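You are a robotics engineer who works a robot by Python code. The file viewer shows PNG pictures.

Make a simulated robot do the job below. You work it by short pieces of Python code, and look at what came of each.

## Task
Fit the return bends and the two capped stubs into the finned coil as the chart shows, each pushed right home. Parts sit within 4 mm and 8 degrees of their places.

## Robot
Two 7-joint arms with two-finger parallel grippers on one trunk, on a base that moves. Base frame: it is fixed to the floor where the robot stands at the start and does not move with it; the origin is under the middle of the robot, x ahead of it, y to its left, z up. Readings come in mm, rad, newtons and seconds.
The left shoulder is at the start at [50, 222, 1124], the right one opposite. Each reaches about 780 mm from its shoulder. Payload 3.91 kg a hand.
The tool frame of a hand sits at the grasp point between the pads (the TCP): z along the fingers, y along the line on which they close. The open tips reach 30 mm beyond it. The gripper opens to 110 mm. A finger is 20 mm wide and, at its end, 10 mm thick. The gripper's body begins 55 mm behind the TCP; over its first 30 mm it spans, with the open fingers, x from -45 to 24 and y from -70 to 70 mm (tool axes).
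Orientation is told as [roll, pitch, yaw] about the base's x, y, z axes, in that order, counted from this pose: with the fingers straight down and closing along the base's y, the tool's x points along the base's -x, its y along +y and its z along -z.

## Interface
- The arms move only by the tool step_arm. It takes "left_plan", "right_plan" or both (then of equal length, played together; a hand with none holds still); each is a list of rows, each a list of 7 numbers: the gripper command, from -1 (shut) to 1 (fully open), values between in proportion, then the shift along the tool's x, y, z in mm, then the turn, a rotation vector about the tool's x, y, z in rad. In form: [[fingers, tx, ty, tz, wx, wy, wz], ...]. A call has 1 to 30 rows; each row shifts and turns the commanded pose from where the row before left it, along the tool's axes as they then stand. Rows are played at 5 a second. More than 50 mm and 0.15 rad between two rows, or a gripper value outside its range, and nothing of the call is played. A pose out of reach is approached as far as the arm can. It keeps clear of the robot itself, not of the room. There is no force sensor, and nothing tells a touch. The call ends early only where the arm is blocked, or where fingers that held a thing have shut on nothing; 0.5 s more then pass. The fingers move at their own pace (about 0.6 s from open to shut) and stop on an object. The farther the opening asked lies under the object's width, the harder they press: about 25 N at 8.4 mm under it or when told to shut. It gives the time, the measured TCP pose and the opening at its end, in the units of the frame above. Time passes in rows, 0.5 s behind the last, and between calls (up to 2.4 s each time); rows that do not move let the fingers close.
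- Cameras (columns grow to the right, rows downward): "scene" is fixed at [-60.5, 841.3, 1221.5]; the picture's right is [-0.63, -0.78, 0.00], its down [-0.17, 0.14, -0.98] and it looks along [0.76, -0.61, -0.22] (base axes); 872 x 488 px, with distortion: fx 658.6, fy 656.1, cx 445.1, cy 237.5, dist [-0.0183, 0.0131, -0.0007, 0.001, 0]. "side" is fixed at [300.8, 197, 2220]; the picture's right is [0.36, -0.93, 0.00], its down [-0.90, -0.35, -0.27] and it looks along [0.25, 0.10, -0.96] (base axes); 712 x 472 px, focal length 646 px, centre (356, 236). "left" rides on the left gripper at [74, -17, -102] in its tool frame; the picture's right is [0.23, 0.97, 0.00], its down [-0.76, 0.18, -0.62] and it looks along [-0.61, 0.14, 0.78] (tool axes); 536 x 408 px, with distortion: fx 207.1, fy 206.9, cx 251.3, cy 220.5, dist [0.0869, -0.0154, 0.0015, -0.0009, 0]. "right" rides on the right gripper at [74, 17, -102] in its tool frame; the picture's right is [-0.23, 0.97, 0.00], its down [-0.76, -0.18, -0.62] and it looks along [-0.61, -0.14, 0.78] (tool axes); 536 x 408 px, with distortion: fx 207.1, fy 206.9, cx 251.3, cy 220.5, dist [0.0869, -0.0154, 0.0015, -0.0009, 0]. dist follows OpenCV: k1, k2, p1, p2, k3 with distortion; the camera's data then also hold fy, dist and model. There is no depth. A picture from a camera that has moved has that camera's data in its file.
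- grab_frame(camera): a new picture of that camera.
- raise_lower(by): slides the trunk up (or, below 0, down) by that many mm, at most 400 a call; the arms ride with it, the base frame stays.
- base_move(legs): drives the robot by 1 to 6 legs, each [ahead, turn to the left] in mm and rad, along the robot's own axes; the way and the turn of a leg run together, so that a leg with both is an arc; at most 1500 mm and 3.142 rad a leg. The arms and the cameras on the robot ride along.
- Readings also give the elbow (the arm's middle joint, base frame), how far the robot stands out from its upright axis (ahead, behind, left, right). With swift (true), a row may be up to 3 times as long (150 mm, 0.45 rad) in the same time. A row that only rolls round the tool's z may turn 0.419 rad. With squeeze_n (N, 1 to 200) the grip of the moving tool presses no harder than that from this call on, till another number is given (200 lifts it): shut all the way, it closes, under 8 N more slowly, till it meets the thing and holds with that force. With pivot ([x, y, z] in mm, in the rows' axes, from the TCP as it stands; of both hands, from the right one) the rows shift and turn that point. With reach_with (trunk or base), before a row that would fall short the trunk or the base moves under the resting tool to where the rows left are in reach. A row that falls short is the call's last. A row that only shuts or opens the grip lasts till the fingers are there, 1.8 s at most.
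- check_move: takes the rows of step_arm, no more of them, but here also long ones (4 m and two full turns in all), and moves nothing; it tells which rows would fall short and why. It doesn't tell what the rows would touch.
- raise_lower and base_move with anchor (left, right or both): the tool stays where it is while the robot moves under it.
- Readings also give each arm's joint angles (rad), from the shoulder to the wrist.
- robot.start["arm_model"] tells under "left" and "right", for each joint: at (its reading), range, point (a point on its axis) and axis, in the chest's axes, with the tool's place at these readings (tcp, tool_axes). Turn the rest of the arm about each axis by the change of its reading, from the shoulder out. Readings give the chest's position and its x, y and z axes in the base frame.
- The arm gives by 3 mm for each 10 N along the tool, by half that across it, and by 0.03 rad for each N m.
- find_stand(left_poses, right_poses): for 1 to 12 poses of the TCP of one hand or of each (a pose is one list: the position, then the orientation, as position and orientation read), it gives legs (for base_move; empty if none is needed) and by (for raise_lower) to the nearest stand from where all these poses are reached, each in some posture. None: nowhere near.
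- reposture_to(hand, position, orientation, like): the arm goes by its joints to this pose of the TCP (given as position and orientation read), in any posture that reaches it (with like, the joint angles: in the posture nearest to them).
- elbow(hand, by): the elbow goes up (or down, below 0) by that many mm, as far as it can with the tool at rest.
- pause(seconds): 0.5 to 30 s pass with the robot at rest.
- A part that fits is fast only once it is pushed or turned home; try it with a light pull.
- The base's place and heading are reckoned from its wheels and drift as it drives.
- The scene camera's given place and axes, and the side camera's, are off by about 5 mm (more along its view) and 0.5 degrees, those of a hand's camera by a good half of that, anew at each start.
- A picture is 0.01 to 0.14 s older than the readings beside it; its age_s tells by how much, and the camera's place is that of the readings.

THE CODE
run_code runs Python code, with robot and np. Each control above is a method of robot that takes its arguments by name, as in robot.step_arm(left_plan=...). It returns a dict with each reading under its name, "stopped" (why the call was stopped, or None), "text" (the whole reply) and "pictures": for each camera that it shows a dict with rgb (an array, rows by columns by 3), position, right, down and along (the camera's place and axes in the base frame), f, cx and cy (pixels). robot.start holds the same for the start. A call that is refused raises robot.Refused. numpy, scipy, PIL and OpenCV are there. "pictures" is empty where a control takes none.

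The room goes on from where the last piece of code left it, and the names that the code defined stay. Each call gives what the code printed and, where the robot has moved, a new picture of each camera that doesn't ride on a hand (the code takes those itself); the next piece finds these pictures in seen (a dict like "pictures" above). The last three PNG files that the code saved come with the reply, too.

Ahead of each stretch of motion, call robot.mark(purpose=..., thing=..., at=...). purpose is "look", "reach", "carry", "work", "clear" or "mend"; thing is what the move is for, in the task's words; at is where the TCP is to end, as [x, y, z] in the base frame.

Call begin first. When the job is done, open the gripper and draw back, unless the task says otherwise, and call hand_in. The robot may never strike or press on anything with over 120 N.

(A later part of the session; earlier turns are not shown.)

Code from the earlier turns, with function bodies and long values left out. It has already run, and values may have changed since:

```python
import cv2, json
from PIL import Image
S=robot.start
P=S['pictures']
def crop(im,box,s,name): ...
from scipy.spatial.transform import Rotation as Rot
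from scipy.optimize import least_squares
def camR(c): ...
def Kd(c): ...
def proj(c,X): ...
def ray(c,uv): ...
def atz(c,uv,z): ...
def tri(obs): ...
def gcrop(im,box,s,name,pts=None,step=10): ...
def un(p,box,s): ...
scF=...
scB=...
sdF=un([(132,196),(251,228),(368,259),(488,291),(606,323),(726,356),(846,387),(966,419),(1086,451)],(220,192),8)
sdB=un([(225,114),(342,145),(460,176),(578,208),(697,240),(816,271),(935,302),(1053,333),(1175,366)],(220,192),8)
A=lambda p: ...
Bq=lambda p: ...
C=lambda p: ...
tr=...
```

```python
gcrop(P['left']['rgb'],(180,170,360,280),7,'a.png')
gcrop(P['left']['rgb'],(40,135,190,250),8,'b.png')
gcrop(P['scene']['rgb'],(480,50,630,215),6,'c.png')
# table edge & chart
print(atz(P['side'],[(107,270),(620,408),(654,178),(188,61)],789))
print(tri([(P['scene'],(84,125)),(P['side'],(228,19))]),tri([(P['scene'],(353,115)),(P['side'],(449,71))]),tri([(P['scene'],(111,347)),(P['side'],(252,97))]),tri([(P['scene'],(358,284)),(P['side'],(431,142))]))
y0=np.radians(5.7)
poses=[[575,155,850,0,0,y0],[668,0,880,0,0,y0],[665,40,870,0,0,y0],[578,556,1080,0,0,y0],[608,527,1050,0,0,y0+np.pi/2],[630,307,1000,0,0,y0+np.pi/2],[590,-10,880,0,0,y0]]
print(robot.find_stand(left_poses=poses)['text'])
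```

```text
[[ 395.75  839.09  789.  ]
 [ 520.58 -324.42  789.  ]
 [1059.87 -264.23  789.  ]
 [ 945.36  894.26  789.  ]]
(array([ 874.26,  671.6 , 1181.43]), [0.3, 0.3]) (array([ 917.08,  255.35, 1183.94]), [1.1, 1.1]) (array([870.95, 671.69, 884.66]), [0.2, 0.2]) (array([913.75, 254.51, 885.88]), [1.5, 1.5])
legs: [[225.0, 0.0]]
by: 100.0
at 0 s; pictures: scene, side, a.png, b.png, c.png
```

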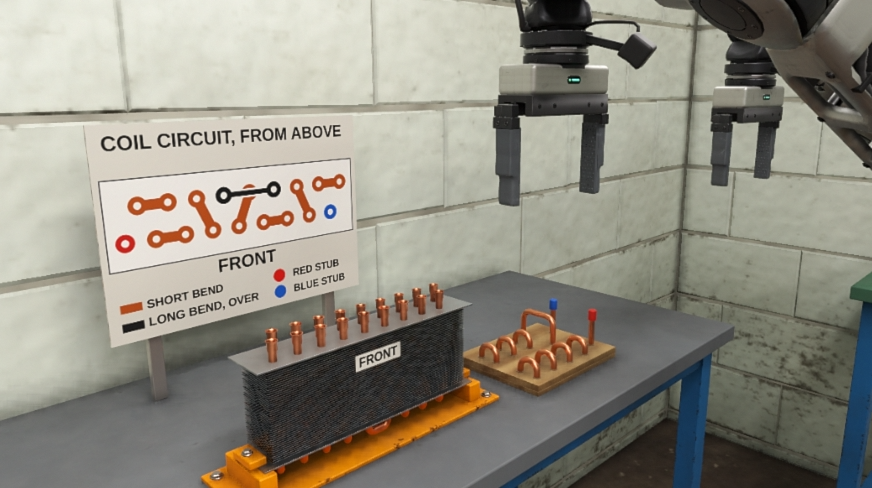

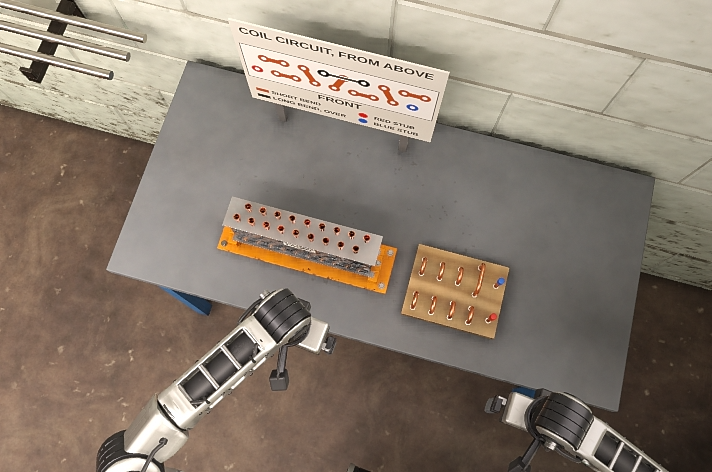

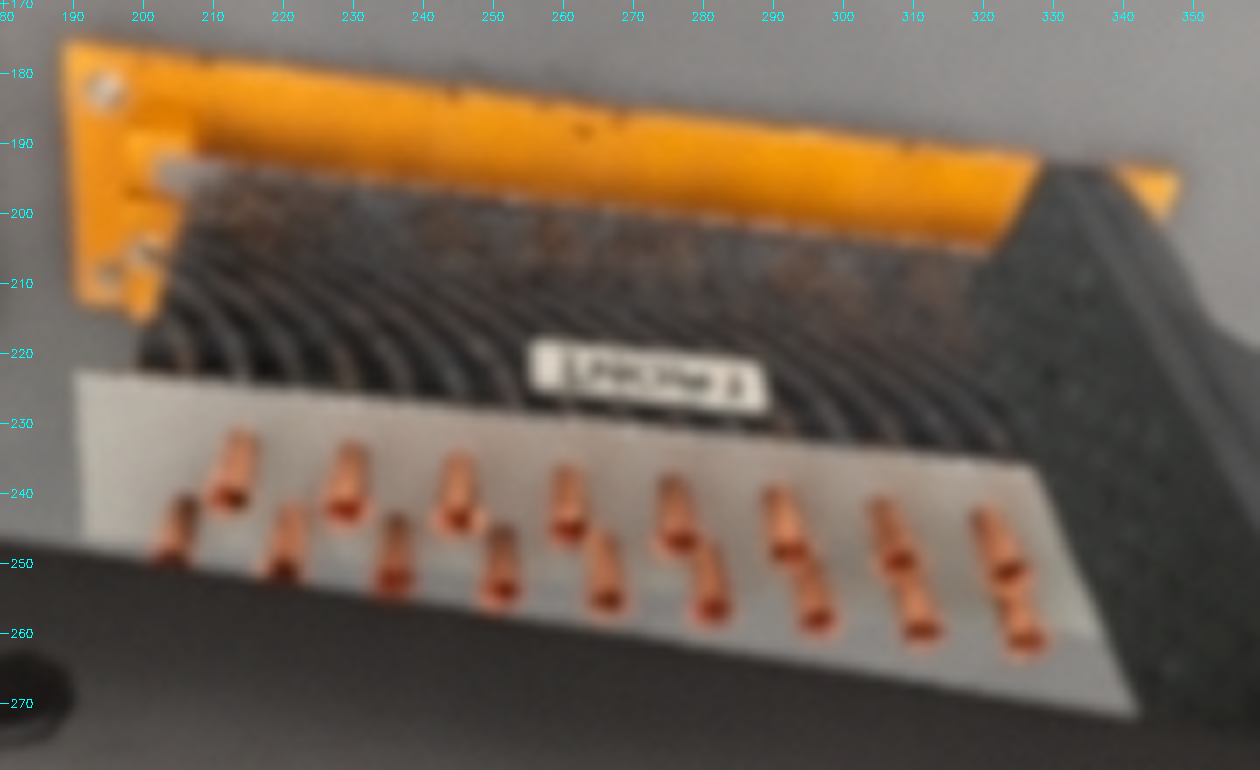

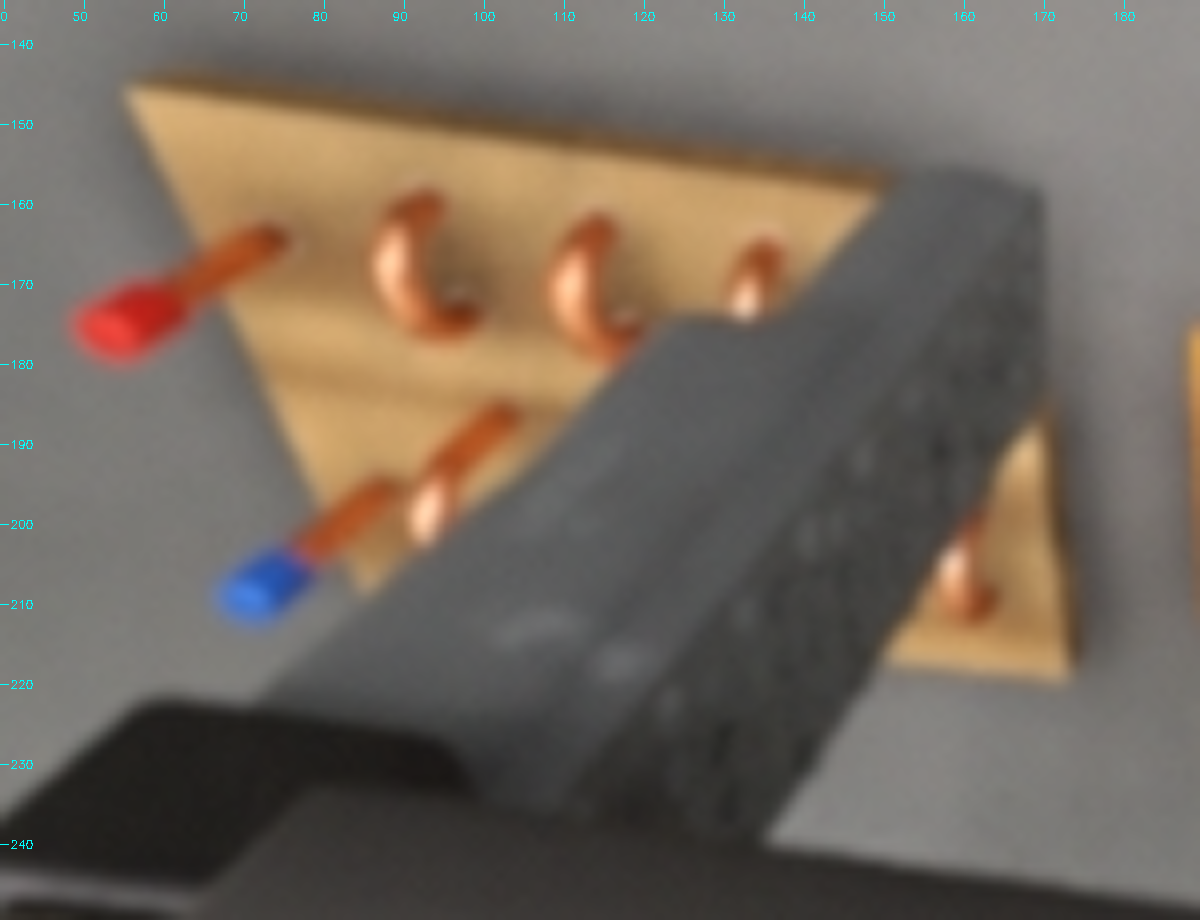

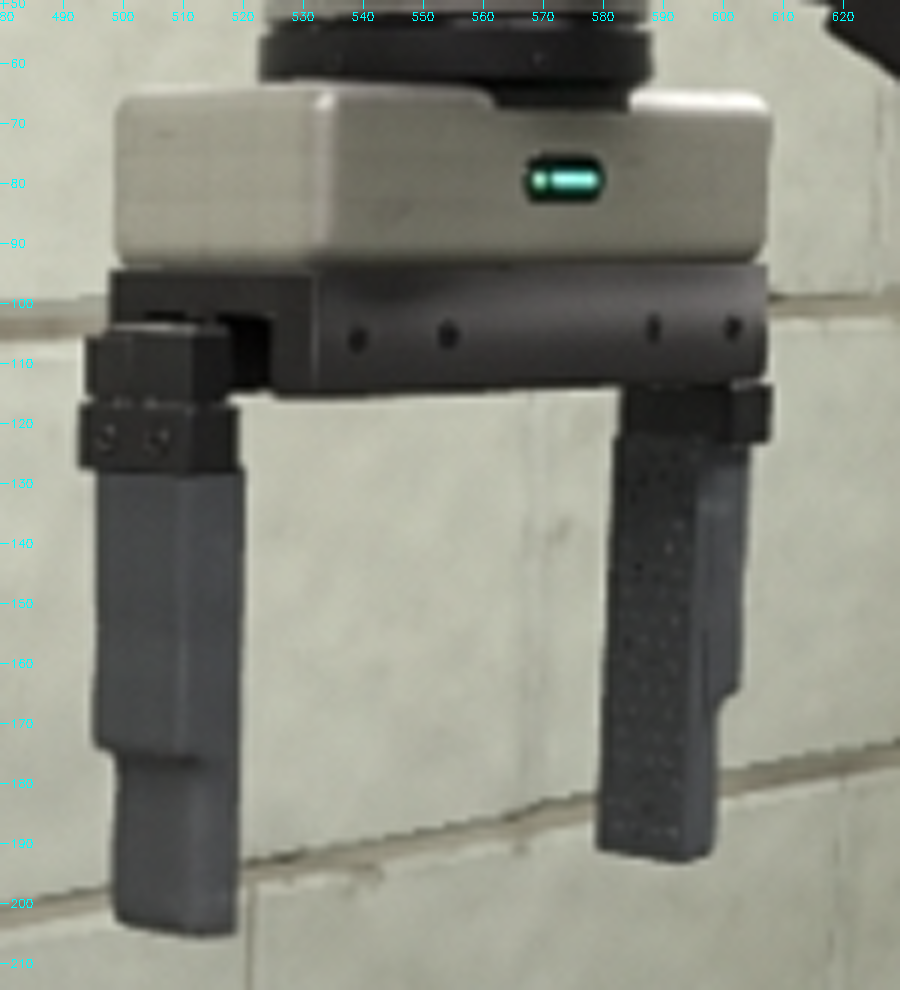

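```python
R0=np.diag([-1.,1,-1])
def ori2R(o): return Rot.from_euler('xyz',o).as_matrix()@R0
def R2ori(R): return Rot.from_matrix(R@R0).as_euler('xyz')
AM=S['arm_model']
def fk(q,side='left'):
    m=AM[side]; R=np.eye(3); t=np.zeros(3); pts=[]
    for i in range(7):
        p=np.array(m['point'][i]); a=np.array(m['axis'][i]); a=a/np.linalg.norm(a)
        pts.append(R@p+t)
        Ri=Rot.from_rotvec(a*(q[i]-m['at'][i])).as_matrix()
        t=R@(p-Ri@p)+t; R=R@Ri
    T=np.array(m['tool_axes']).T
    return R@np.array(m['tcp'])+t,R@T,np.array(pts)
def ik(p,R,q0,side='left'):
    rg=np.array(AM[side]['range']); q0=np.clip(q0,rg[:,0]+1e-3,rg[:,1]-1e-3)
    def f(q):
        a,b,_=fk(q,side); return np.r_[a-p,300*Rot.from_matrix(b@R.T).as_rotvec(),0.5*(q-q0)]
    r=least_squares(f,q0,bounds=(rg[:,0],rg[:,1])); return r.x,np.linalg.norm(r.fun[:6])
print('leg foot',atz(P['right'],(218,118),0),atz(P['left'],(112,68),0),atz(P['left'],(336,108),0))
for dx,dz in((170,0),(210,0),(210,80)):
    ch=np.array([dx,0,1123.5+dz]); q=np.array(AM['left']['at']); print(dx,dz)
    last=np.array([389+dx,333,1140+dz,0.])
    for w in([575,155,850,5.7],[608,527,1000,95.7],[608,527,1000,-84],[575,155,850,5.7],[630,307,1000,95.7],[630,307,1000,-84],[668,0,880,5.7],[578,556,1070,5.7]):
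        w=np.array(w,float)
        for s in np.linspace(0,1,8)[1:]:
            v=last+(w-last)*s
            q,e=ik(v[:3]-ch,ori2R([0,0,np.radians(v[3])]),q)
        last=w; print('  ',w,q,round(e,1),fk(q)[2][3]+ch)
```

```text
leg foot [[ 547.76 -289.26    0.  ]] [[ 545.93 -291.71    0.  ]] [[445.11 805.16   0.  ]]
170 0
   [575.  155.  850.    5.7] [-1.15  2.57  0.76  1.95  1.73 -0.92  1.27] 11.6 [ 460.72  372.71 1214.89]
   [ 608.   527.  1000.    95.7] [-0.72  2.02  0.52  1.25  1.96 -1.45  1.59] 0.0 [ 323.3   486.33 1215.78]
   [ 608.  527. 1000.  -84.] [-0.83  1.96  0.73  1.25  1.86 -1.53 -1.52] 0.0 [ 321.52  492.95 1196.56]
   [575.  155.  850.    5.7] [-1.15  2.57  0.76  1.95  1.73 -0.92  1.27] 11.6 [ 460.72  372.71 1214.89]
   [ 630.   307.  1000.    95.7] [-0.76  2.34  0.62  1.66  2.1  -1.26  2.18] 0.0 [ 379.9   428.1  1268.37]
   [ 630.  307. 1000.  -84.] [-0.96  2.21  0.95  1.66  1.91 -1.43 -0.87] 0.0 [ 382.48  451.69 1222.94]
   [668.    0.  880.    5.7] [-1.15  2.57  1.    1.86  1.81 -0.95  1.24] 140.2 [ 460.73  370.17 1218.92]
   [ 578.   556.  1070.     5.7] [-0.75  1.89  0.92  1.18  1.74 -1.79 -0.03] 0.0 [ 302.48  499.82 1194.74]
210 0
   [575.  155.  850.    5.7] [-1.15  2.57  0.76  2.07  1.64 -0.91  1.43] 0.2 [ 500.71  372.76 1214.82]
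   [ 608.   527.  1000.    95.7] [-0.55  1.83  0.52  1.44  1.8  -1.56  1.67] 0.0 [ 319.95  507.07 1188.34]
   [ 608.  527. 1000.  -84.] [-0.62  1.81  0.63  1.44  1.76 -1.59 -1.46] 0.0 [ 320.19  508.88 1179.54]
   [575.  155.  850.    5.7] [-1.15  2.57  0.76  2.07  1.64 -0.91  1.43] 0.2 [ 500.71  372.76 1214.82]
   [ 630.   307.  1000.    95.7] [-0.68  2.22  0.62  1.85  2.01 -1.29  2.28] 0.0 [ 390.86  452.73 1260.19]
   [ 630.  307. 1000.  -84.] [-0.87  2.1   0.91  1.85  1.88 -1.45 -0.79] 0.0 [ 394.1   470.56 1219.85]
   [668.    0.  880.    5.7] [-1.15  2.57  1.01  1.94  1.79 -0.97  1.33] 125.4 [ 500.71  370.07 1219.12]
   [ 578.   556.  1070.     5.7] [-0.66  1.73  0.97  1.36  1.63 -1.9   0.02] 0.0 [ 308.1   513.32 1166.94]
210 80
   [575.  155.  850.    5.7] [-1.15  2.57  0.54  2.09  1.51 -0.66  1.46] 50.2 [ 500.05  375.7  1291.61]
   [ 608.   527.  1000.    95.7] [-0.56  1.98  0.13  1.46  2.   -1.17  1.62] 0.0 [ 340.85  494.44 1294.6 ]
   [ 608.  527. 1000.  -84.] [-0.66  1.85  0.38  1.46  1.83 -1.3  -1.47] 0.0 [ 329.34  506.3  1262.08]
   [575.  155.  850.    5.7] [-1.15  2.57  0.54  2.09  1.51 -0.66  1.46] 50.2 [ 500.05  375.7  1291.61]
   [ 630.   307.  1000.    95.7] [-0.78  2.3   0.45  1.87  1.97 -1.01  2.3 ] 0.0 [ 418.05  437.42 1336.36]
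   [ 630.  307. 1000.  -84.] [-0.95  2.15  0.72  1.87  1.81 -1.19 -0.77] 0.0 [ 410.54  463.63 1292.94]
   [668.    0.  880.    5.7] [-1.15  2.57  0.84  1.98  1.71 -0.78  1.34] 158.5 [ 500.8   371.81 1296.13]
   [ 578.   556.  1070.     5.7] [-0.55  1.66  0.65  1.45  1.63 -1.68  0.03] 0.0 [ 293.71  517.53 1227.92]
at 0 s; pictures: none, as the robot has not moved
```

```python
def Rz(a): return Rot.from_euler('z',a).as_matrix()
def rows_between(p,R,wps,g):
    rows=[]
    for p2,R2 in wps:
        rows.append([g,*(R.T@(p2-p)),*Rot.from_matrix(R.T@R2).as_rotvec()]); p,R=p2,R2
    return [[float(x) for x in r] for r in rows]
W=([575,155,850,5.7],[608,515,1050,95.7],[608,515,1000,95.7],[660,78,850,5.7],[630,307,1050,95.7],[630,307,1000,95.7],[668,-5,880,5.7],[590,-12,880,5.7],[578,556,1080,5.7],[590,30,850,5.7],[605,425,1000,-24])
for L,th in((150,-.35),(150,-.5),(120,-.45),(180,-.35)):
    r=L/th; b=np.array([r*np.sin(th),r*(1-np.cos(th)),0]); q=np.array(AM['left']['at']); print(L,th,b)
    last=np.array([389,333,1140,0.]); wps=[]
    for w in W:
        w=np.array(w,float); w=np.r_[Rz(-th)@(w[:3]-b),w[3]-np.degrees(th)]
        for s in np.linspace(0,1,8)[1:]:
            v=last+(w-last)*s
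            q,e=ik(v[:3]-[0,0,1123.5],ori2R([0,0,np.radians(v[3])]),q)
        last=w; print('  ',w,q,round(e,1),Rz(th)@(fk(q)[2][3]+[0,0,1123.5])+b)
        wps.append((w[:3],ori2R([0,0,np.radians(w[3])])))
    try: print(robot.check_move(left_plan=rows_between(np.array(S['left_position']),ori2R(S['left_orientation']),wps[:10],1))['text'])
    except Exception as ex: print(ex)
```

```text
150 -0.35 [146.96 -25.98   0.  ]
   [340.03 316.79 850.    25.75] [-0.82  2.09  0.33  2.14  1.59 -0.92  1.31] 0.0 [ 474.94  362.67 1213.85]
   [ 247.59  666.28 1050.    115.75] [ 0.18  2.18 -0.72  1.24  2.31 -1.38  1.33] 0.0 [ 343.71  406.84 1282.69]
   [ 247.59  666.28 1000.    115.75] [ 0.18  2.12 -0.79  1.3   2.28 -1.26  1.36] 0.0 [ 348.1   415.31 1266.73]
   [446.28 273.6  850.    25.75] [-1.02  2.52  0.43  1.74  2.03 -0.78  1.11] 0.0 [ 533.57  246.05 1237.83]
   [ 339.58  478.43 1050.    115.75] [-0.01  2.39 -0.35  1.76  2.38 -1.18  1.9 ] 0.0 [ 361.67  354.33 1335.52]
   [ 339.58  478.43 1000.    115.75] [-0.08  2.34 -0.38  1.81  2.32 -1.05  1.93] 0.0 [ 378.78  359.67 1322.2 ]
   [482.26 198.38 880.    25.75] [-1.15  2.57  0.78  1.63  1.94 -1.02  1.26] 7.0 [ 547.81  224.28 1215.11]
   [411.39 165.05 880.    25.75] [-1.1   2.57  0.78  1.92  1.82 -0.98  1.56] 0.0 [ 543.31  225.85 1226.89]
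   [ 205.35  694.5  1080.     25.75] [ 0.46  2.08 -0.71  1.11  2.05 -1.61 -0.29] 0.0 [ 318.3   431.77 1249.15]
   [396.99 204.51 850.    25.75] [-1.03  2.57  0.55  1.97  1.81 -0.79  1.51] 0.0 [ 536.73  231.51 1239.8 ]
   [ 275.63  580.7  1000.     -3.95] [ 0.37  2.11 -0.71  1.64  2.07 -1.29 -0.36] 0.0 [ 325.1   424.77 1260.47]
left hand would fall short: row 7, 9, 10 (row 7: joint 1, 2 at its end (1 is at the shoulder); short by 9.0 mm and 0.035 rad; another posture of the arm reaches the last pose; with reach_with the robot looks for a place from which the rows are in reach)
150 -0.5 [143.83 -36.73   0.  ]
   [286.47 374.97 850.    34.35] [-0.49  1.3   0.31  2.23  1.26 -1.56  1.15] 0.0 [ 416.38  396.08 1049.31]
   [ 142.84  706.72 1050.    124.35] [-1.15  1.23  1.76  1.22  1.21 -2.01  1.38] 24.5 [ 365.5   422.39 1093.91]
   [ 142.84  706.72 1000.    124.35] [-1.14  1.18  1.65  1.25  1.25 -1.96  1.4 ] 0.0 [ 354.43  424.01 1086.11]
   [397.98 348.15 850.    34.35] [-1.15  1.99  0.76  1.87  1.61 -1.12  1.24] 0.0 [ 534.5   306.1  1164.86]
   [ 261.87  534.73 1050.    124.35] [-1.15  1.33  1.61  1.82  1.58 -2.01  2.18] 11.5 [ 393.81  414.72 1103.48]
   [ 261.87  534.73 1000.    124.35] [-1.15  1.28  1.49  1.86  1.54 -1.91  2.16] 0.0 [ 381.07  418.2  1094.98]
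   [444.79 279.14 880.    34.35] [-1.15  2.27  0.82  1.77  1.77 -1.11  1.34] 0.0 [ 566.03  235.43 1193.15]
   [379.7  235.6  880.    34.35] [-1.09  2.25  0.79  2.07  1.66 -1.09  1.63] 0.0 [ 560.61  243.16 1201.89]
   [  96.85  728.32 1080.     34.35] [-1.15  1.22  1.88  1.1   1.06 -2.01 -0.39] 49.8 [ 362.72  423.21 1095.32]
   [359.56 272.46 850.    34.35] [-1.15  2.09  0.76  2.11  1.52 -1.08  1.58] 0.0 [ 548.33  281.59 1175.41]
   [ 183.35  626.3  1000.      4.65] [-1.08  1.13  1.56  1.63  1.37 -2.01 -0.35] 0.0 [ 341.7   424.17 1071.75]
every row is in reach
120 -0.45 [115.99 -26.55   0.  ]
   [334.35 363.13 850.    31.48] [-0.69  1.9   0.23  2.09  1.56 -1.03  1.23] 0.0 [ 451.3   368.81 1189.5 ]
   [ 207.47  701.64 1050.    121.48] [ 0.19  2.18 -0.86  1.12  2.39 -1.38  1.25] 0.0 [ 352.33  387.06 1280.46]
   [ 207.47  701.64 1000.    121.48] [ 0.21  2.12 -0.92  1.18  2.37 -1.26  1.28] 0.0 [ 356.14  395.26 1264.83]
   [444.38 330.76 850.    31.48] [-0.97  2.42  0.34  1.7   2.06 -0.79  1.03] 0.0 [ 520.27  237.7  1235.79]
   [ 317.76  523.92 1050.    121.48] [ 0.02  2.41 -0.5   1.68  2.44 -1.17  1.81] 0.0 [ 359.58  332.22 1337.99]
   [ 317.76  523.92 1000.    121.48] [-0.04  2.35 -0.53  1.74  2.38 -1.04  1.85] 0.0 [ 376.17  338.02 1324.06]
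   [487.68 259.51 880.    31.48] [-1.06  2.57  0.55  1.57  2.11 -0.93  1.13] 0.0 [ 531.96  189.55 1234.35]
   [420.49 219.28 880.    31.48] [-0.95  2.57  0.52  1.9   1.97 -0.83  1.43] 0.0 [ 520.21  195.72 1258.01]
   [ 162.63  725.51 1080.     31.48] [ 0.42  2.12 -0.85  0.97  2.18 -1.57 -0.38] 0.0 [ 330.58  407.85 1257.9 ]
   [402.22 257.1  850.    31.48] [-0.92  2.57  0.33  1.94  1.97 -0.67  1.37] 0.0 [ 517.52  200.28 1261.61]
   [ 243.92  619.3  1000.      1.78] [ 0.35  2.18 -0.84  1.55  2.18 -1.23 -0.46] 0.0 [ 330.61  397.9  1275.35]
every row is in reach
180 -0.35 [176.35 -31.18   0.  ]
   [310.64 311.59 850.    25.75] [-0.76  2.    0.28  2.25  1.49 -0.97  1.38] 0.0 [ 488.67  376.56 1203.78]
   [ 218.2   661.08 1050.    115.75] [ 0.25  2.26 -0.86  1.34  2.37 -1.32  1.29] 0.0 [ 351.36  396.3  1298.47]
   [ 218.2   661.08 1000.    115.75] [ 0.26  2.2  -0.93  1.39  2.33 -1.19  1.31] 0.0 [ 357.57  405.55 1283.15]
   [416.89 268.4  850.    25.75] [-0.95  2.52  0.37  1.87  1.97 -0.73  1.21] 0.0 [ 555.54  246.26 1250.09]
   [ 310.19  473.23 1050.    115.75] [ 0.09  2.45 -0.46  1.87  2.4  -1.14  1.87] 0.0 [ 364.88  346.3  1347.38]
   [ 310.19  473.23 1000.    115.75] [ 0.02  2.39 -0.5   1.93  2.33 -0.99  1.91] 0.0 [ 384.7   352.2  1335.42]
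   [452.87 193.18 880.    25.75] [-1.11  2.57  0.75  1.74  1.91 -0.99  1.35] 0.0 [ 573.93  220.7  1223.55]
   [382.   159.86 880.    25.75] [-1.06  2.57  0.75  2.03  1.78 -0.94  1.66] 0.0 [ 568.28  222.69 1236.77]
   [ 175.96  689.31 1080.     25.75] [ 0.56  2.16 -0.86  1.2   2.1  -1.57 -0.31] 0.0 [ 321.2   424.58 1260.23]
   [367.6  199.31 850.    25.75] [-0.99  2.57  0.52  2.09  1.73 -0.75  1.63] 0.0 [ 561.91  228.33 1247.93]
   [ 246.24  575.51 1000.     -3.95] [ 0.45  2.2  -0.84  1.73  2.11 -1.23 -0.4 ] 0.0 [ 329.99  414.3  1276.99]
left hand would fall short: row 9, 10 (row 9: joint 1, 6 at its end (1 is at the shoulder); short by 157.0 mm and 0.0 rad; another posture of the arm reaches the last pose; with reach_with the robot looks for a place from which the rows are in reach)
at 0 s; pictures: scene, side
```

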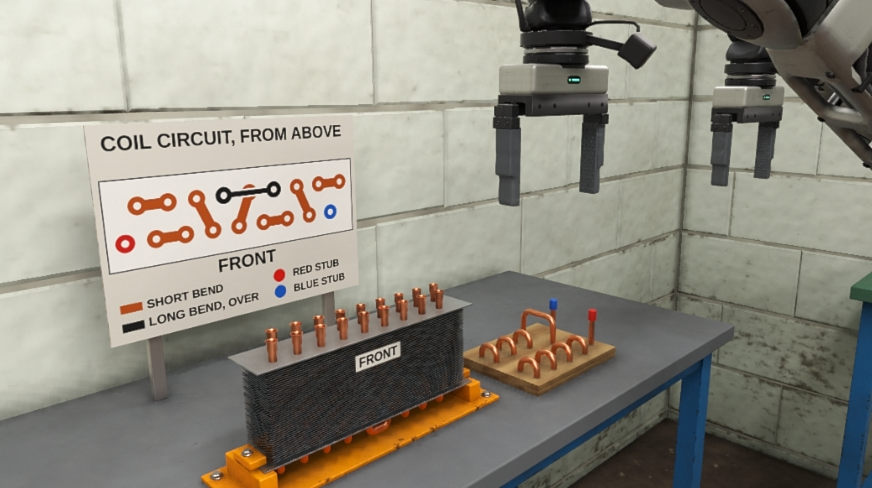

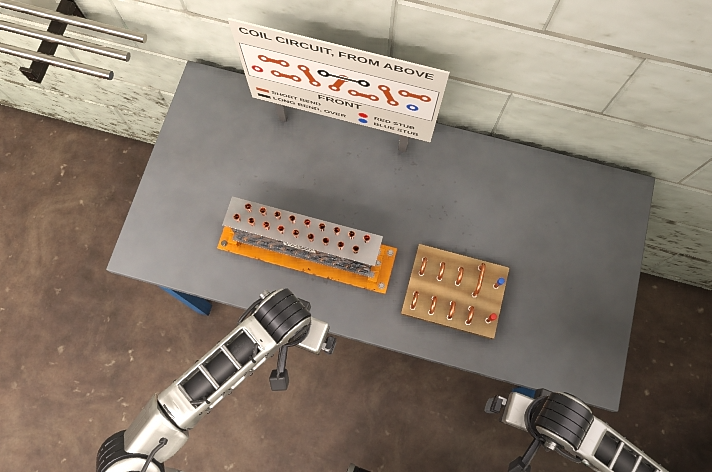

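```python
print('bench foot',atz(P['right'],(123,108),0))
for z in(700,800,850,900): print(z,atz(P['scene'],[(851,288),(871,275),(871,291)],z).round())
ft=atz(P['right'],(123,108),0)[0]
print(proj(P['scene'],[ft+[0,0,z] for z in (300,500,700,800)]),proj(P['right'],[ft+[0,0,z] for z in (300,500,700,800)]))
# finger model in left camera
def toolT(r,side='left'): return np.array(r[side+'_position'],float),ori2R(r[side+'_orientation'])
p,R=toolT(S)
c=P['left']; print('cam in tool',R.T@(c['position']-p),(camR(c)@R).round(4).tolist())
def finger_pts(gap):
    return np.array([[x,s*(gap/2+d),z] for s in(-1,1) for d in(0,10) for x in(-10,10) for z in np.arange(-30,31,3)])
gcrop(c['rgb'],(60,140,200,250),8,'a.png',proj(c,finger_pts(109.9)@R.T+p))
gcrop(c['rgb'],(300,180,420,290),8,'b.png',proj(c,finger_pts(109.9)@R.T+p))
gcrop(P['scene']['rgb'],(480,100,630,215),8,'c.png',proj(P['scene'],finger_pts(109.9)@R.T+p))
```

```text
bench foot [[ 405.55 -744.23    0.  ]]
700 [[  581. -1092.   700.]
 [  597. -1280.   700.]
 [  536. -1103.   700.]]
800 [[ 458. -721.  800.]
 [ 471. -873.  800.]
 [ 422. -730.  800.]]
850 [[ 397. -536.  850.]
 [ 408. -670.  850.]
 [ 365. -544.  850.]]
900 [[ 335. -350.  900.]
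 [ 345. -466.  900.]
 [ 307. -357.  900.]]
[[850.57 496.5 ]
 [862.59 418.18]
 [875.31 335.03]
 [881.93 291.51]] [[ 86.84 123.23]
 [ 48.22 139.05]
 [-14.74 164.51]
 [-63.04 184.33]]
cam in tool [  73.75  -15.58 -102.72] [[0.227, 0.9739, 0.0005], [-0.7609, 0.1777, -0.6241], [-0.6079, 0.1413, 0.7814]]
at 0 s; pictures: a.png, b.png, c.png
```

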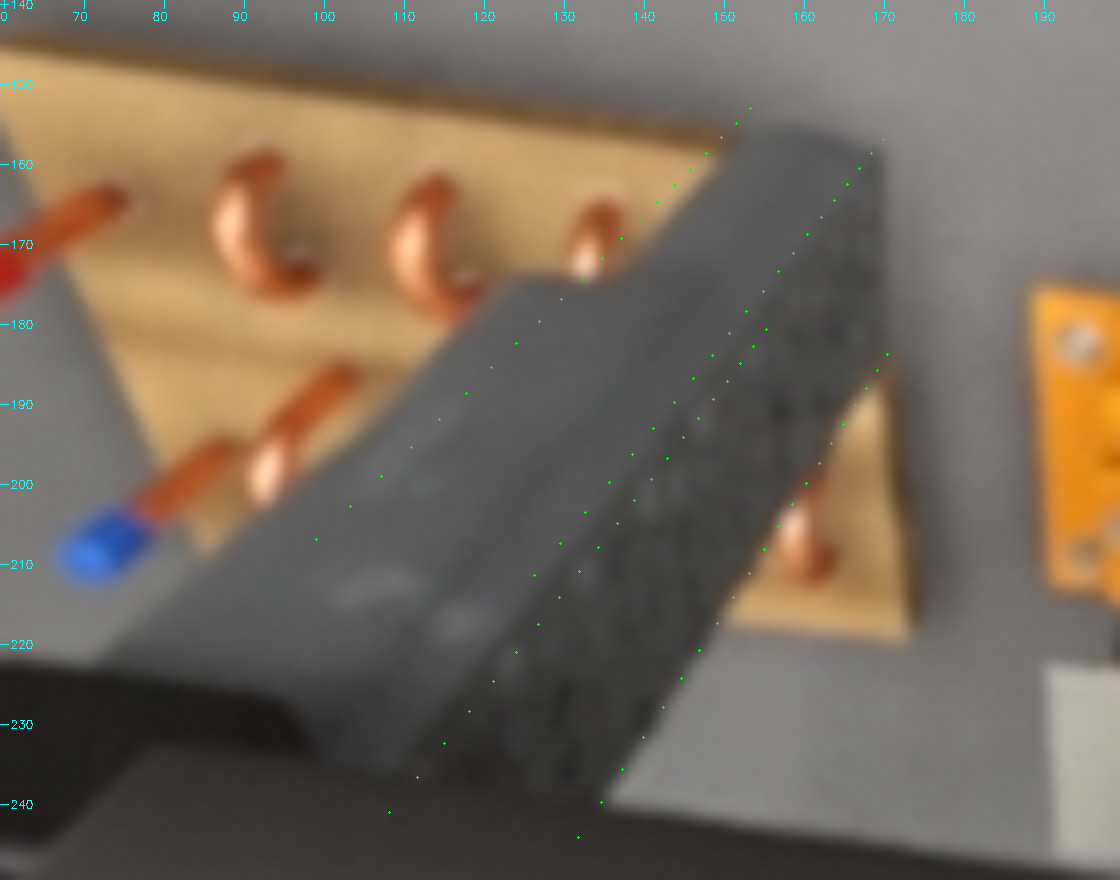

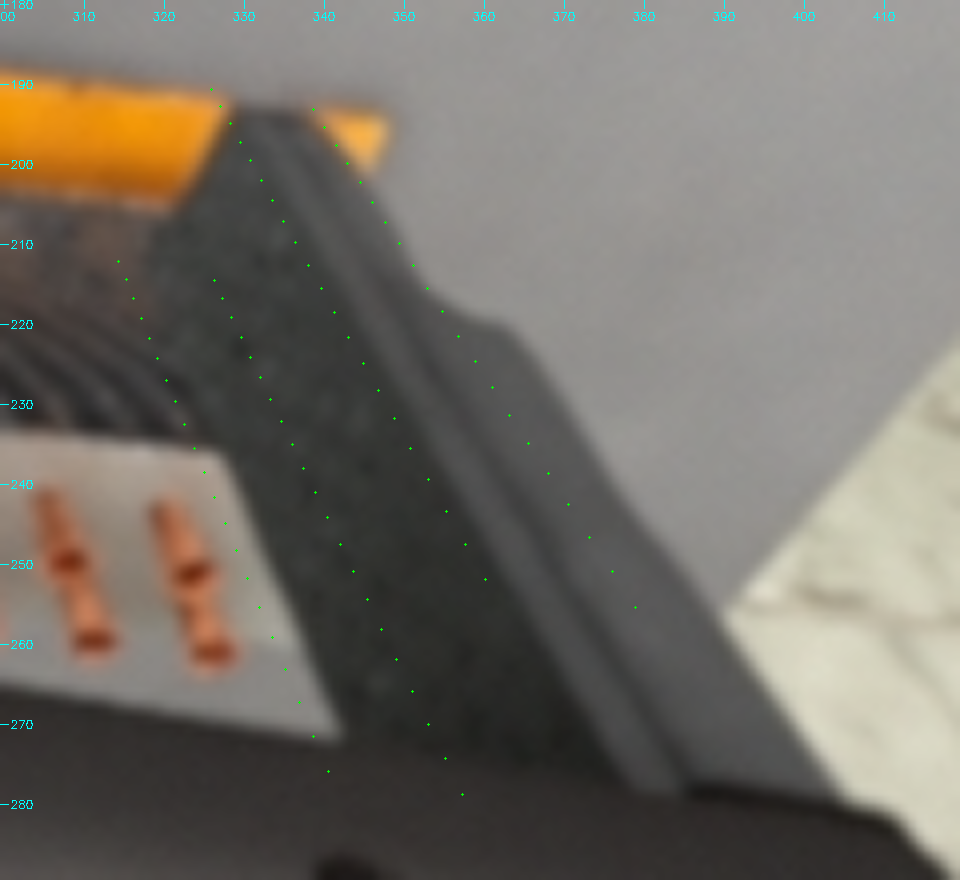

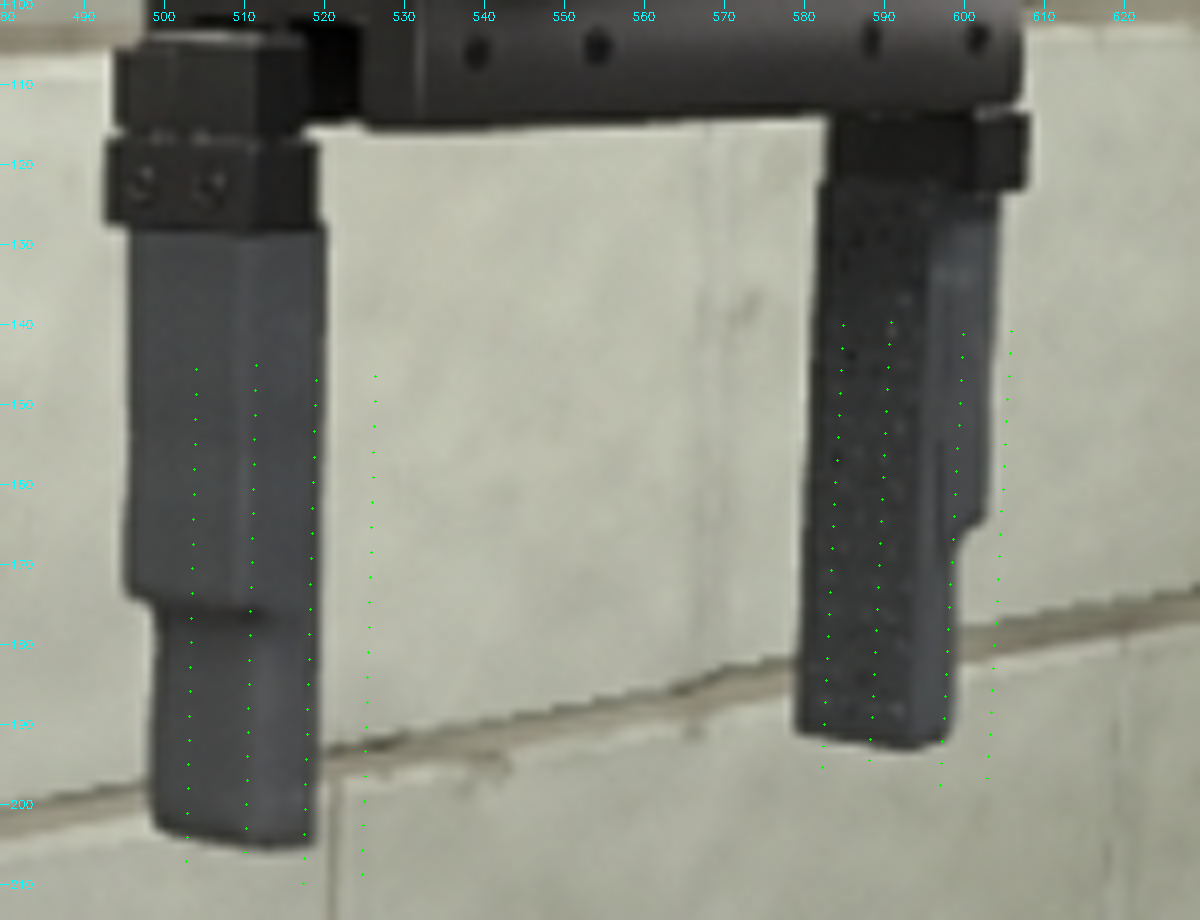

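```python
LOG=[]
def snap(tag,r,cams=('left','scene')):
    d={'tag':tag,'r':{k:v for k,v in r.items() if k not in('pictures','text')}}
    for cn in cams:
        g=robot.grab_frame(camera=cn); d[cn]=g['pictures'][cn]
    d['g']={k:v for k,v in g.items() if k not in('pictures','text')}
    LOG.append(d); return d
LOG.append({'tag':'start','r':{k:v for k,v in S.items() if k not in('pictures','text')},**P})
robot.mark(purpose='reach',thing='short return bend on the tray',at=[625,101,1141])
r=robot.base_move(legs=[[135,-0.45]]); print(r['text'])
d=snap('stand',r,('left','right','scene','side')); print(d['g'])
c=d['left']; p,R=toolT(r); print({a:b for a,b in c.items() if a!='rgb'}); print('cam in tool',R.T@(c['position']-p),(camR(c)@R).round(4).tolist())
crop(c['rgb'],(0,0,536,408),2,'a.png')
```

```text
clock: 2.0
left_position: [627.7, 102.4, 1141.7]
left_orientation: [0.0, 0.0, -0.446]
left_finger_gap: 109.9
left_joint angles: [-0.344, 2.218, 0.62, 1.714, 2.197, -1.649, 0.482]
left_elbow: [442.7, 322.1, 1297.2]
right_position: [457.7, -266.2, 1119.4]
right_orientation: [0.001, 0.0, -0.449]
right_finger_gap: 110.2
right_joint angles: [1.754, 0.401, -1.175, 1.677, -1.332, 2.009, -1.777]
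right_elbow: [283.9, -460.6, 1183.9]
trunk travel left (down, up): [-366.0, 116.0]
robot x, y, heading: [129.6, -29.8, -0.447]
stands out: [442.0, 293.0, 526.0, 389.0]
chest position: [130.2, -29.6, 1124.8]
chest axes: [[0.9009, -0.434, -0.0003], [0.434, 0.9009, 0.0002], [0.0001, -0.0003, 1.0]]
{'stopped': None, 'taken': ''}
{'position': array([ 553.7,  118. , 1243.1]), 'right': array([ 0.22,  0.98, -0.  ]), 'down': array([ 0.76, -0.17,  0.62]), 'along': array([ 0.61, -0.13, -0.78]), 'f': 207.1, 'cx': 251.3, 'cy': 220.5, 'fy': 206.9, 'dist': array([ 0.09, -0.02,  0.  , -0.  ,  0.  ]), 'model': 'radial', 'age_s': 0.046}
cam in tool [  73.49  -17.85 -101.4 ] [[0.2265, 0.974, 0.0001], [-0.7608, 0.177, -0.6243], [-0.6081, 0.1413, 0.7812]]
at 2 s; pictures: scene, side, a.png
```

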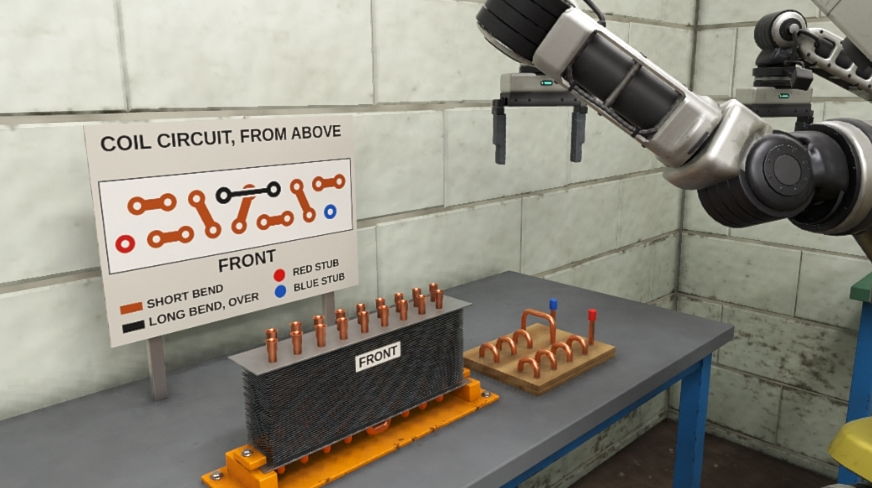

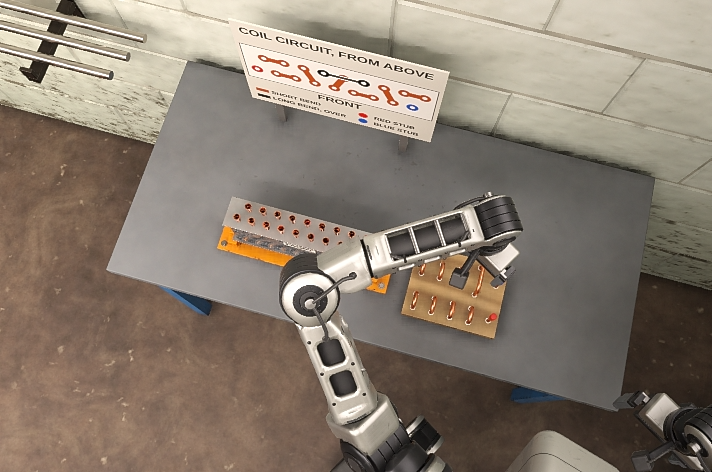

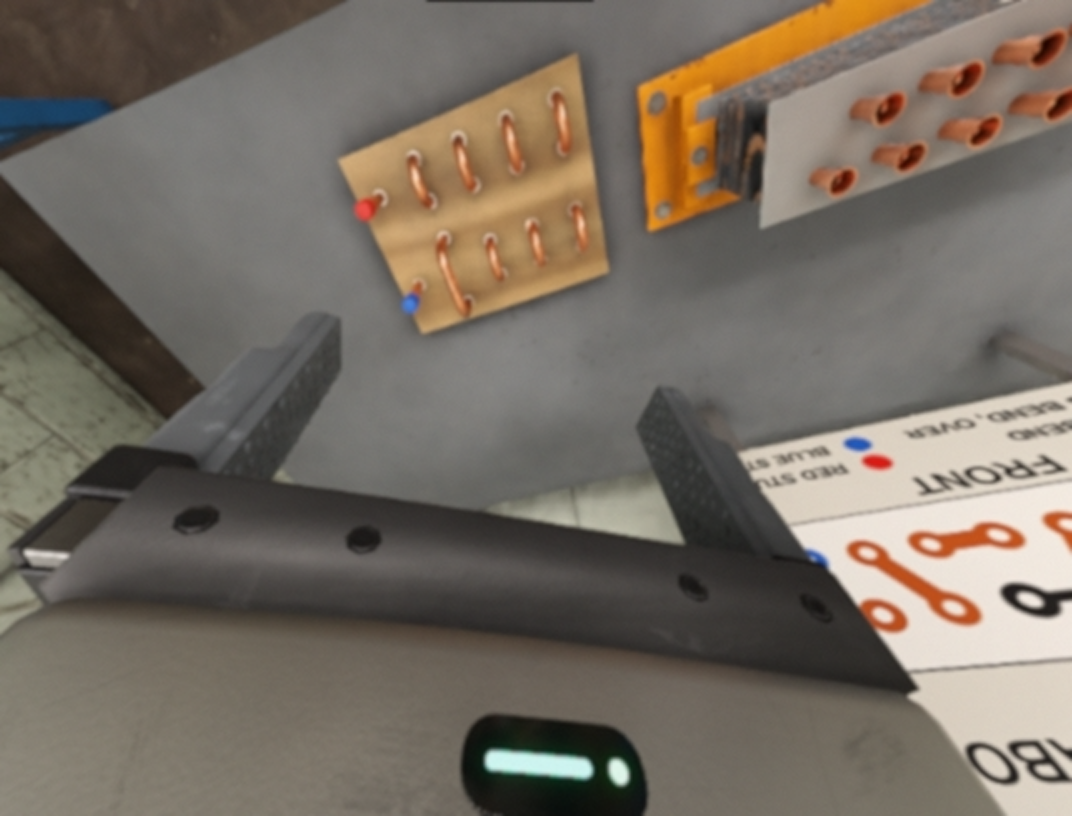

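```python
for e in LOG: print(e['left']['position'],e['right']['position'],np.linalg.norm(e['left']['position']-e['right']['position']),Rot.from_matrix(camR(e['left'])@camR(e['right']).T).as_rotvec()*1000)
gcrop(c['rgb'],(160,20,315,175),7,'a.png')
gcrop(c['rgb'],(370,0,536,125),8,'b.png')
gcrop(d['scene']['rgb'],(480,65,600,175),8,'c.png',proj(P['scene'],finger_pts(109.9)@R.T+p))
```

```text
[ 315.8  317.7 1243.6] [ 322.8  -54.9 1222. ] 373.2912000034289 [   2.31 -288.09  361.09]
[ 553.7  118.  1243.1] [ 397.7 -220.6 1222.4] 373.38244468641 [   2.41 -286.99  360.77]
at 2 s; pictures: a.png, b.png, c.png
```

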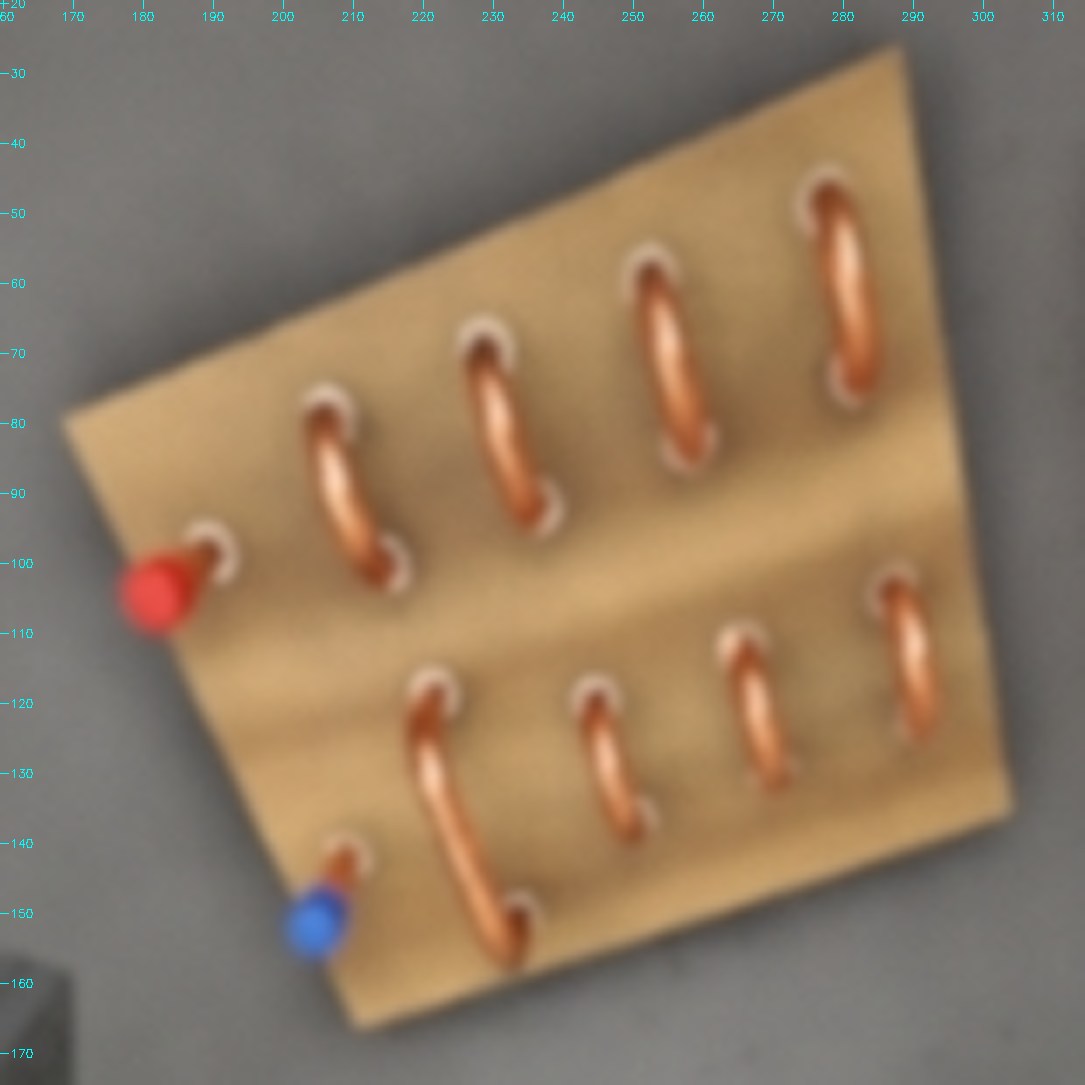

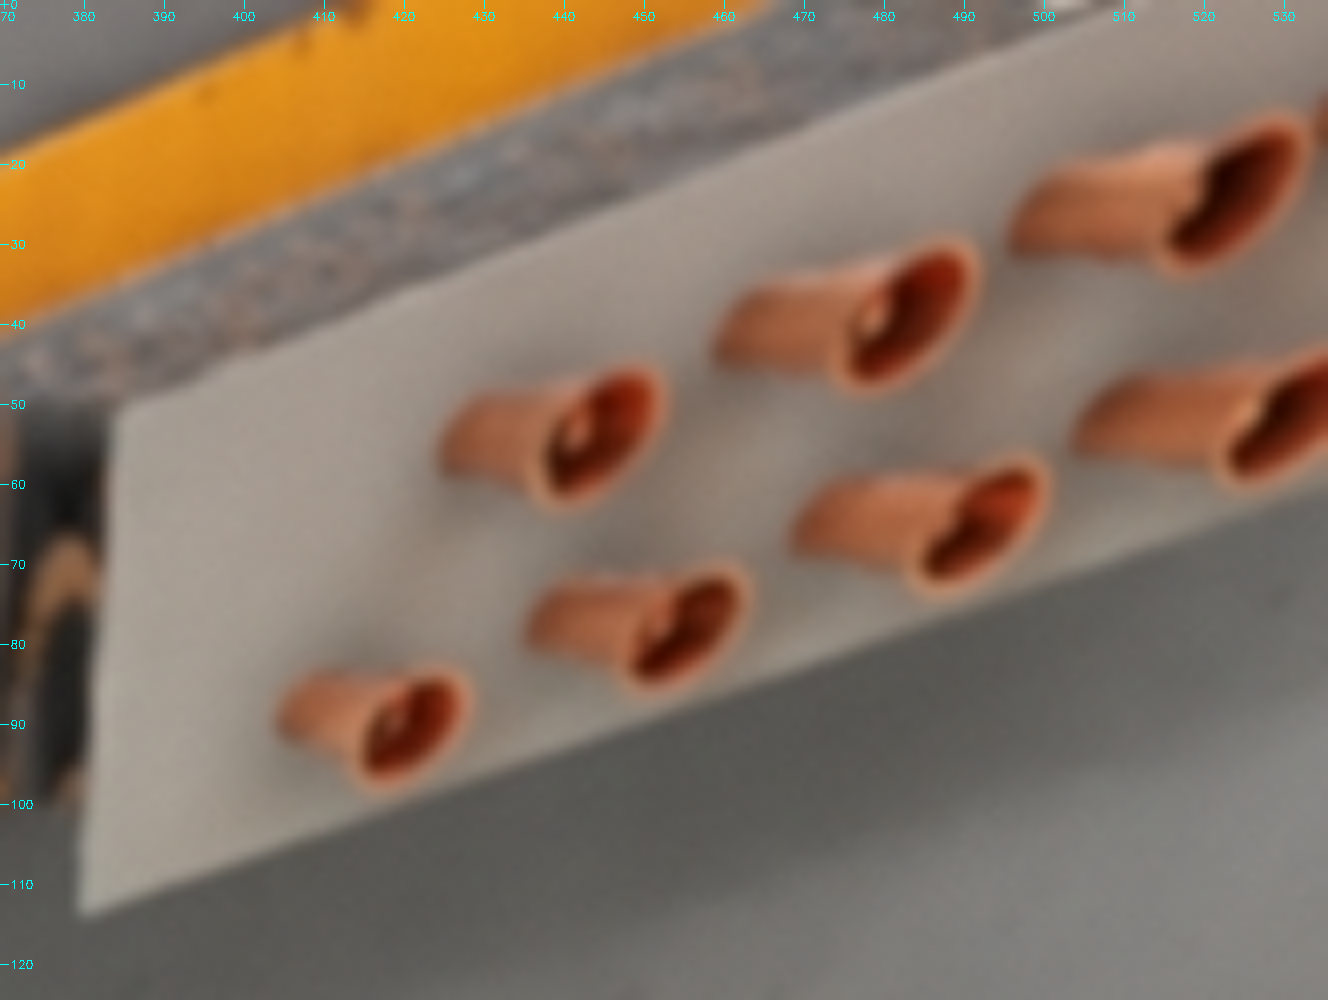

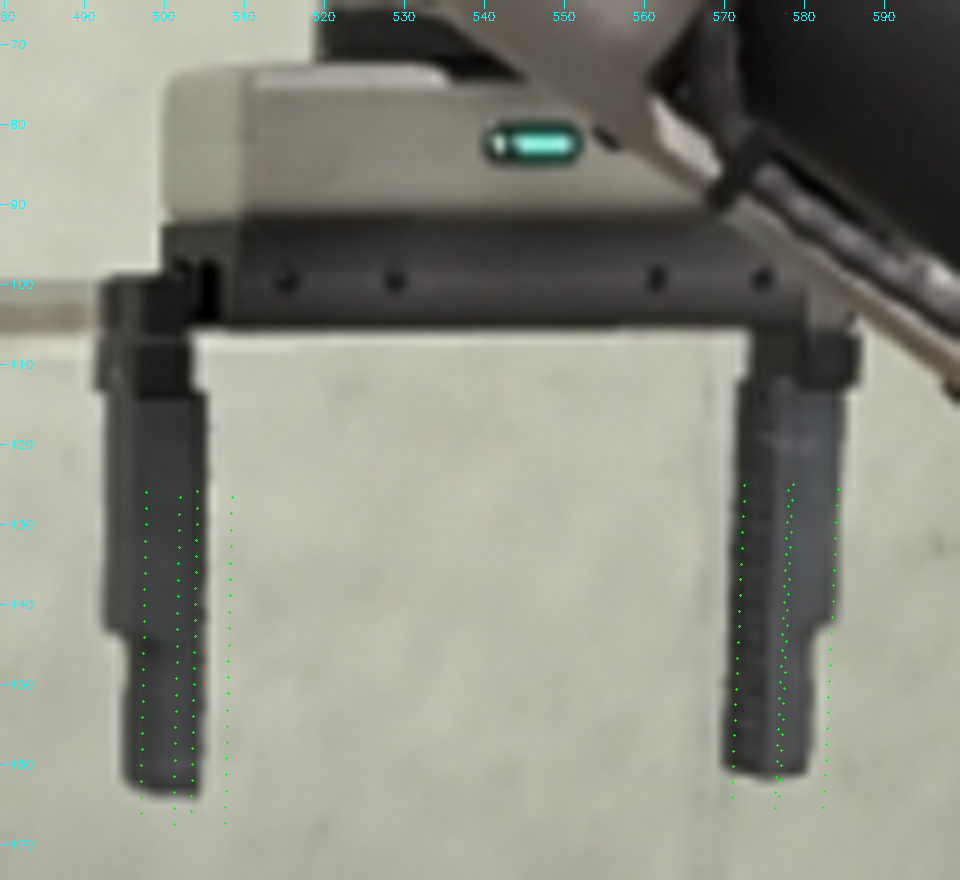

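```python
def stretch(im,lo=30,hi=150): return np.clip((im.astype(float)-lo)*255/(hi-lo),0,255).astype(np.uint8)
gcrop(stretch(c['rgb']),(90,145,200,285),8,'a.png')
gcrop(stretch(c['rgb']),(305,185,425,315),8,'b.png')
gcrop(d['right']['rgb'],(0,0,536,408),2,'c.png',step=50)
```

```text
at 2 s; pictures: a.png, b.png, c.png
```

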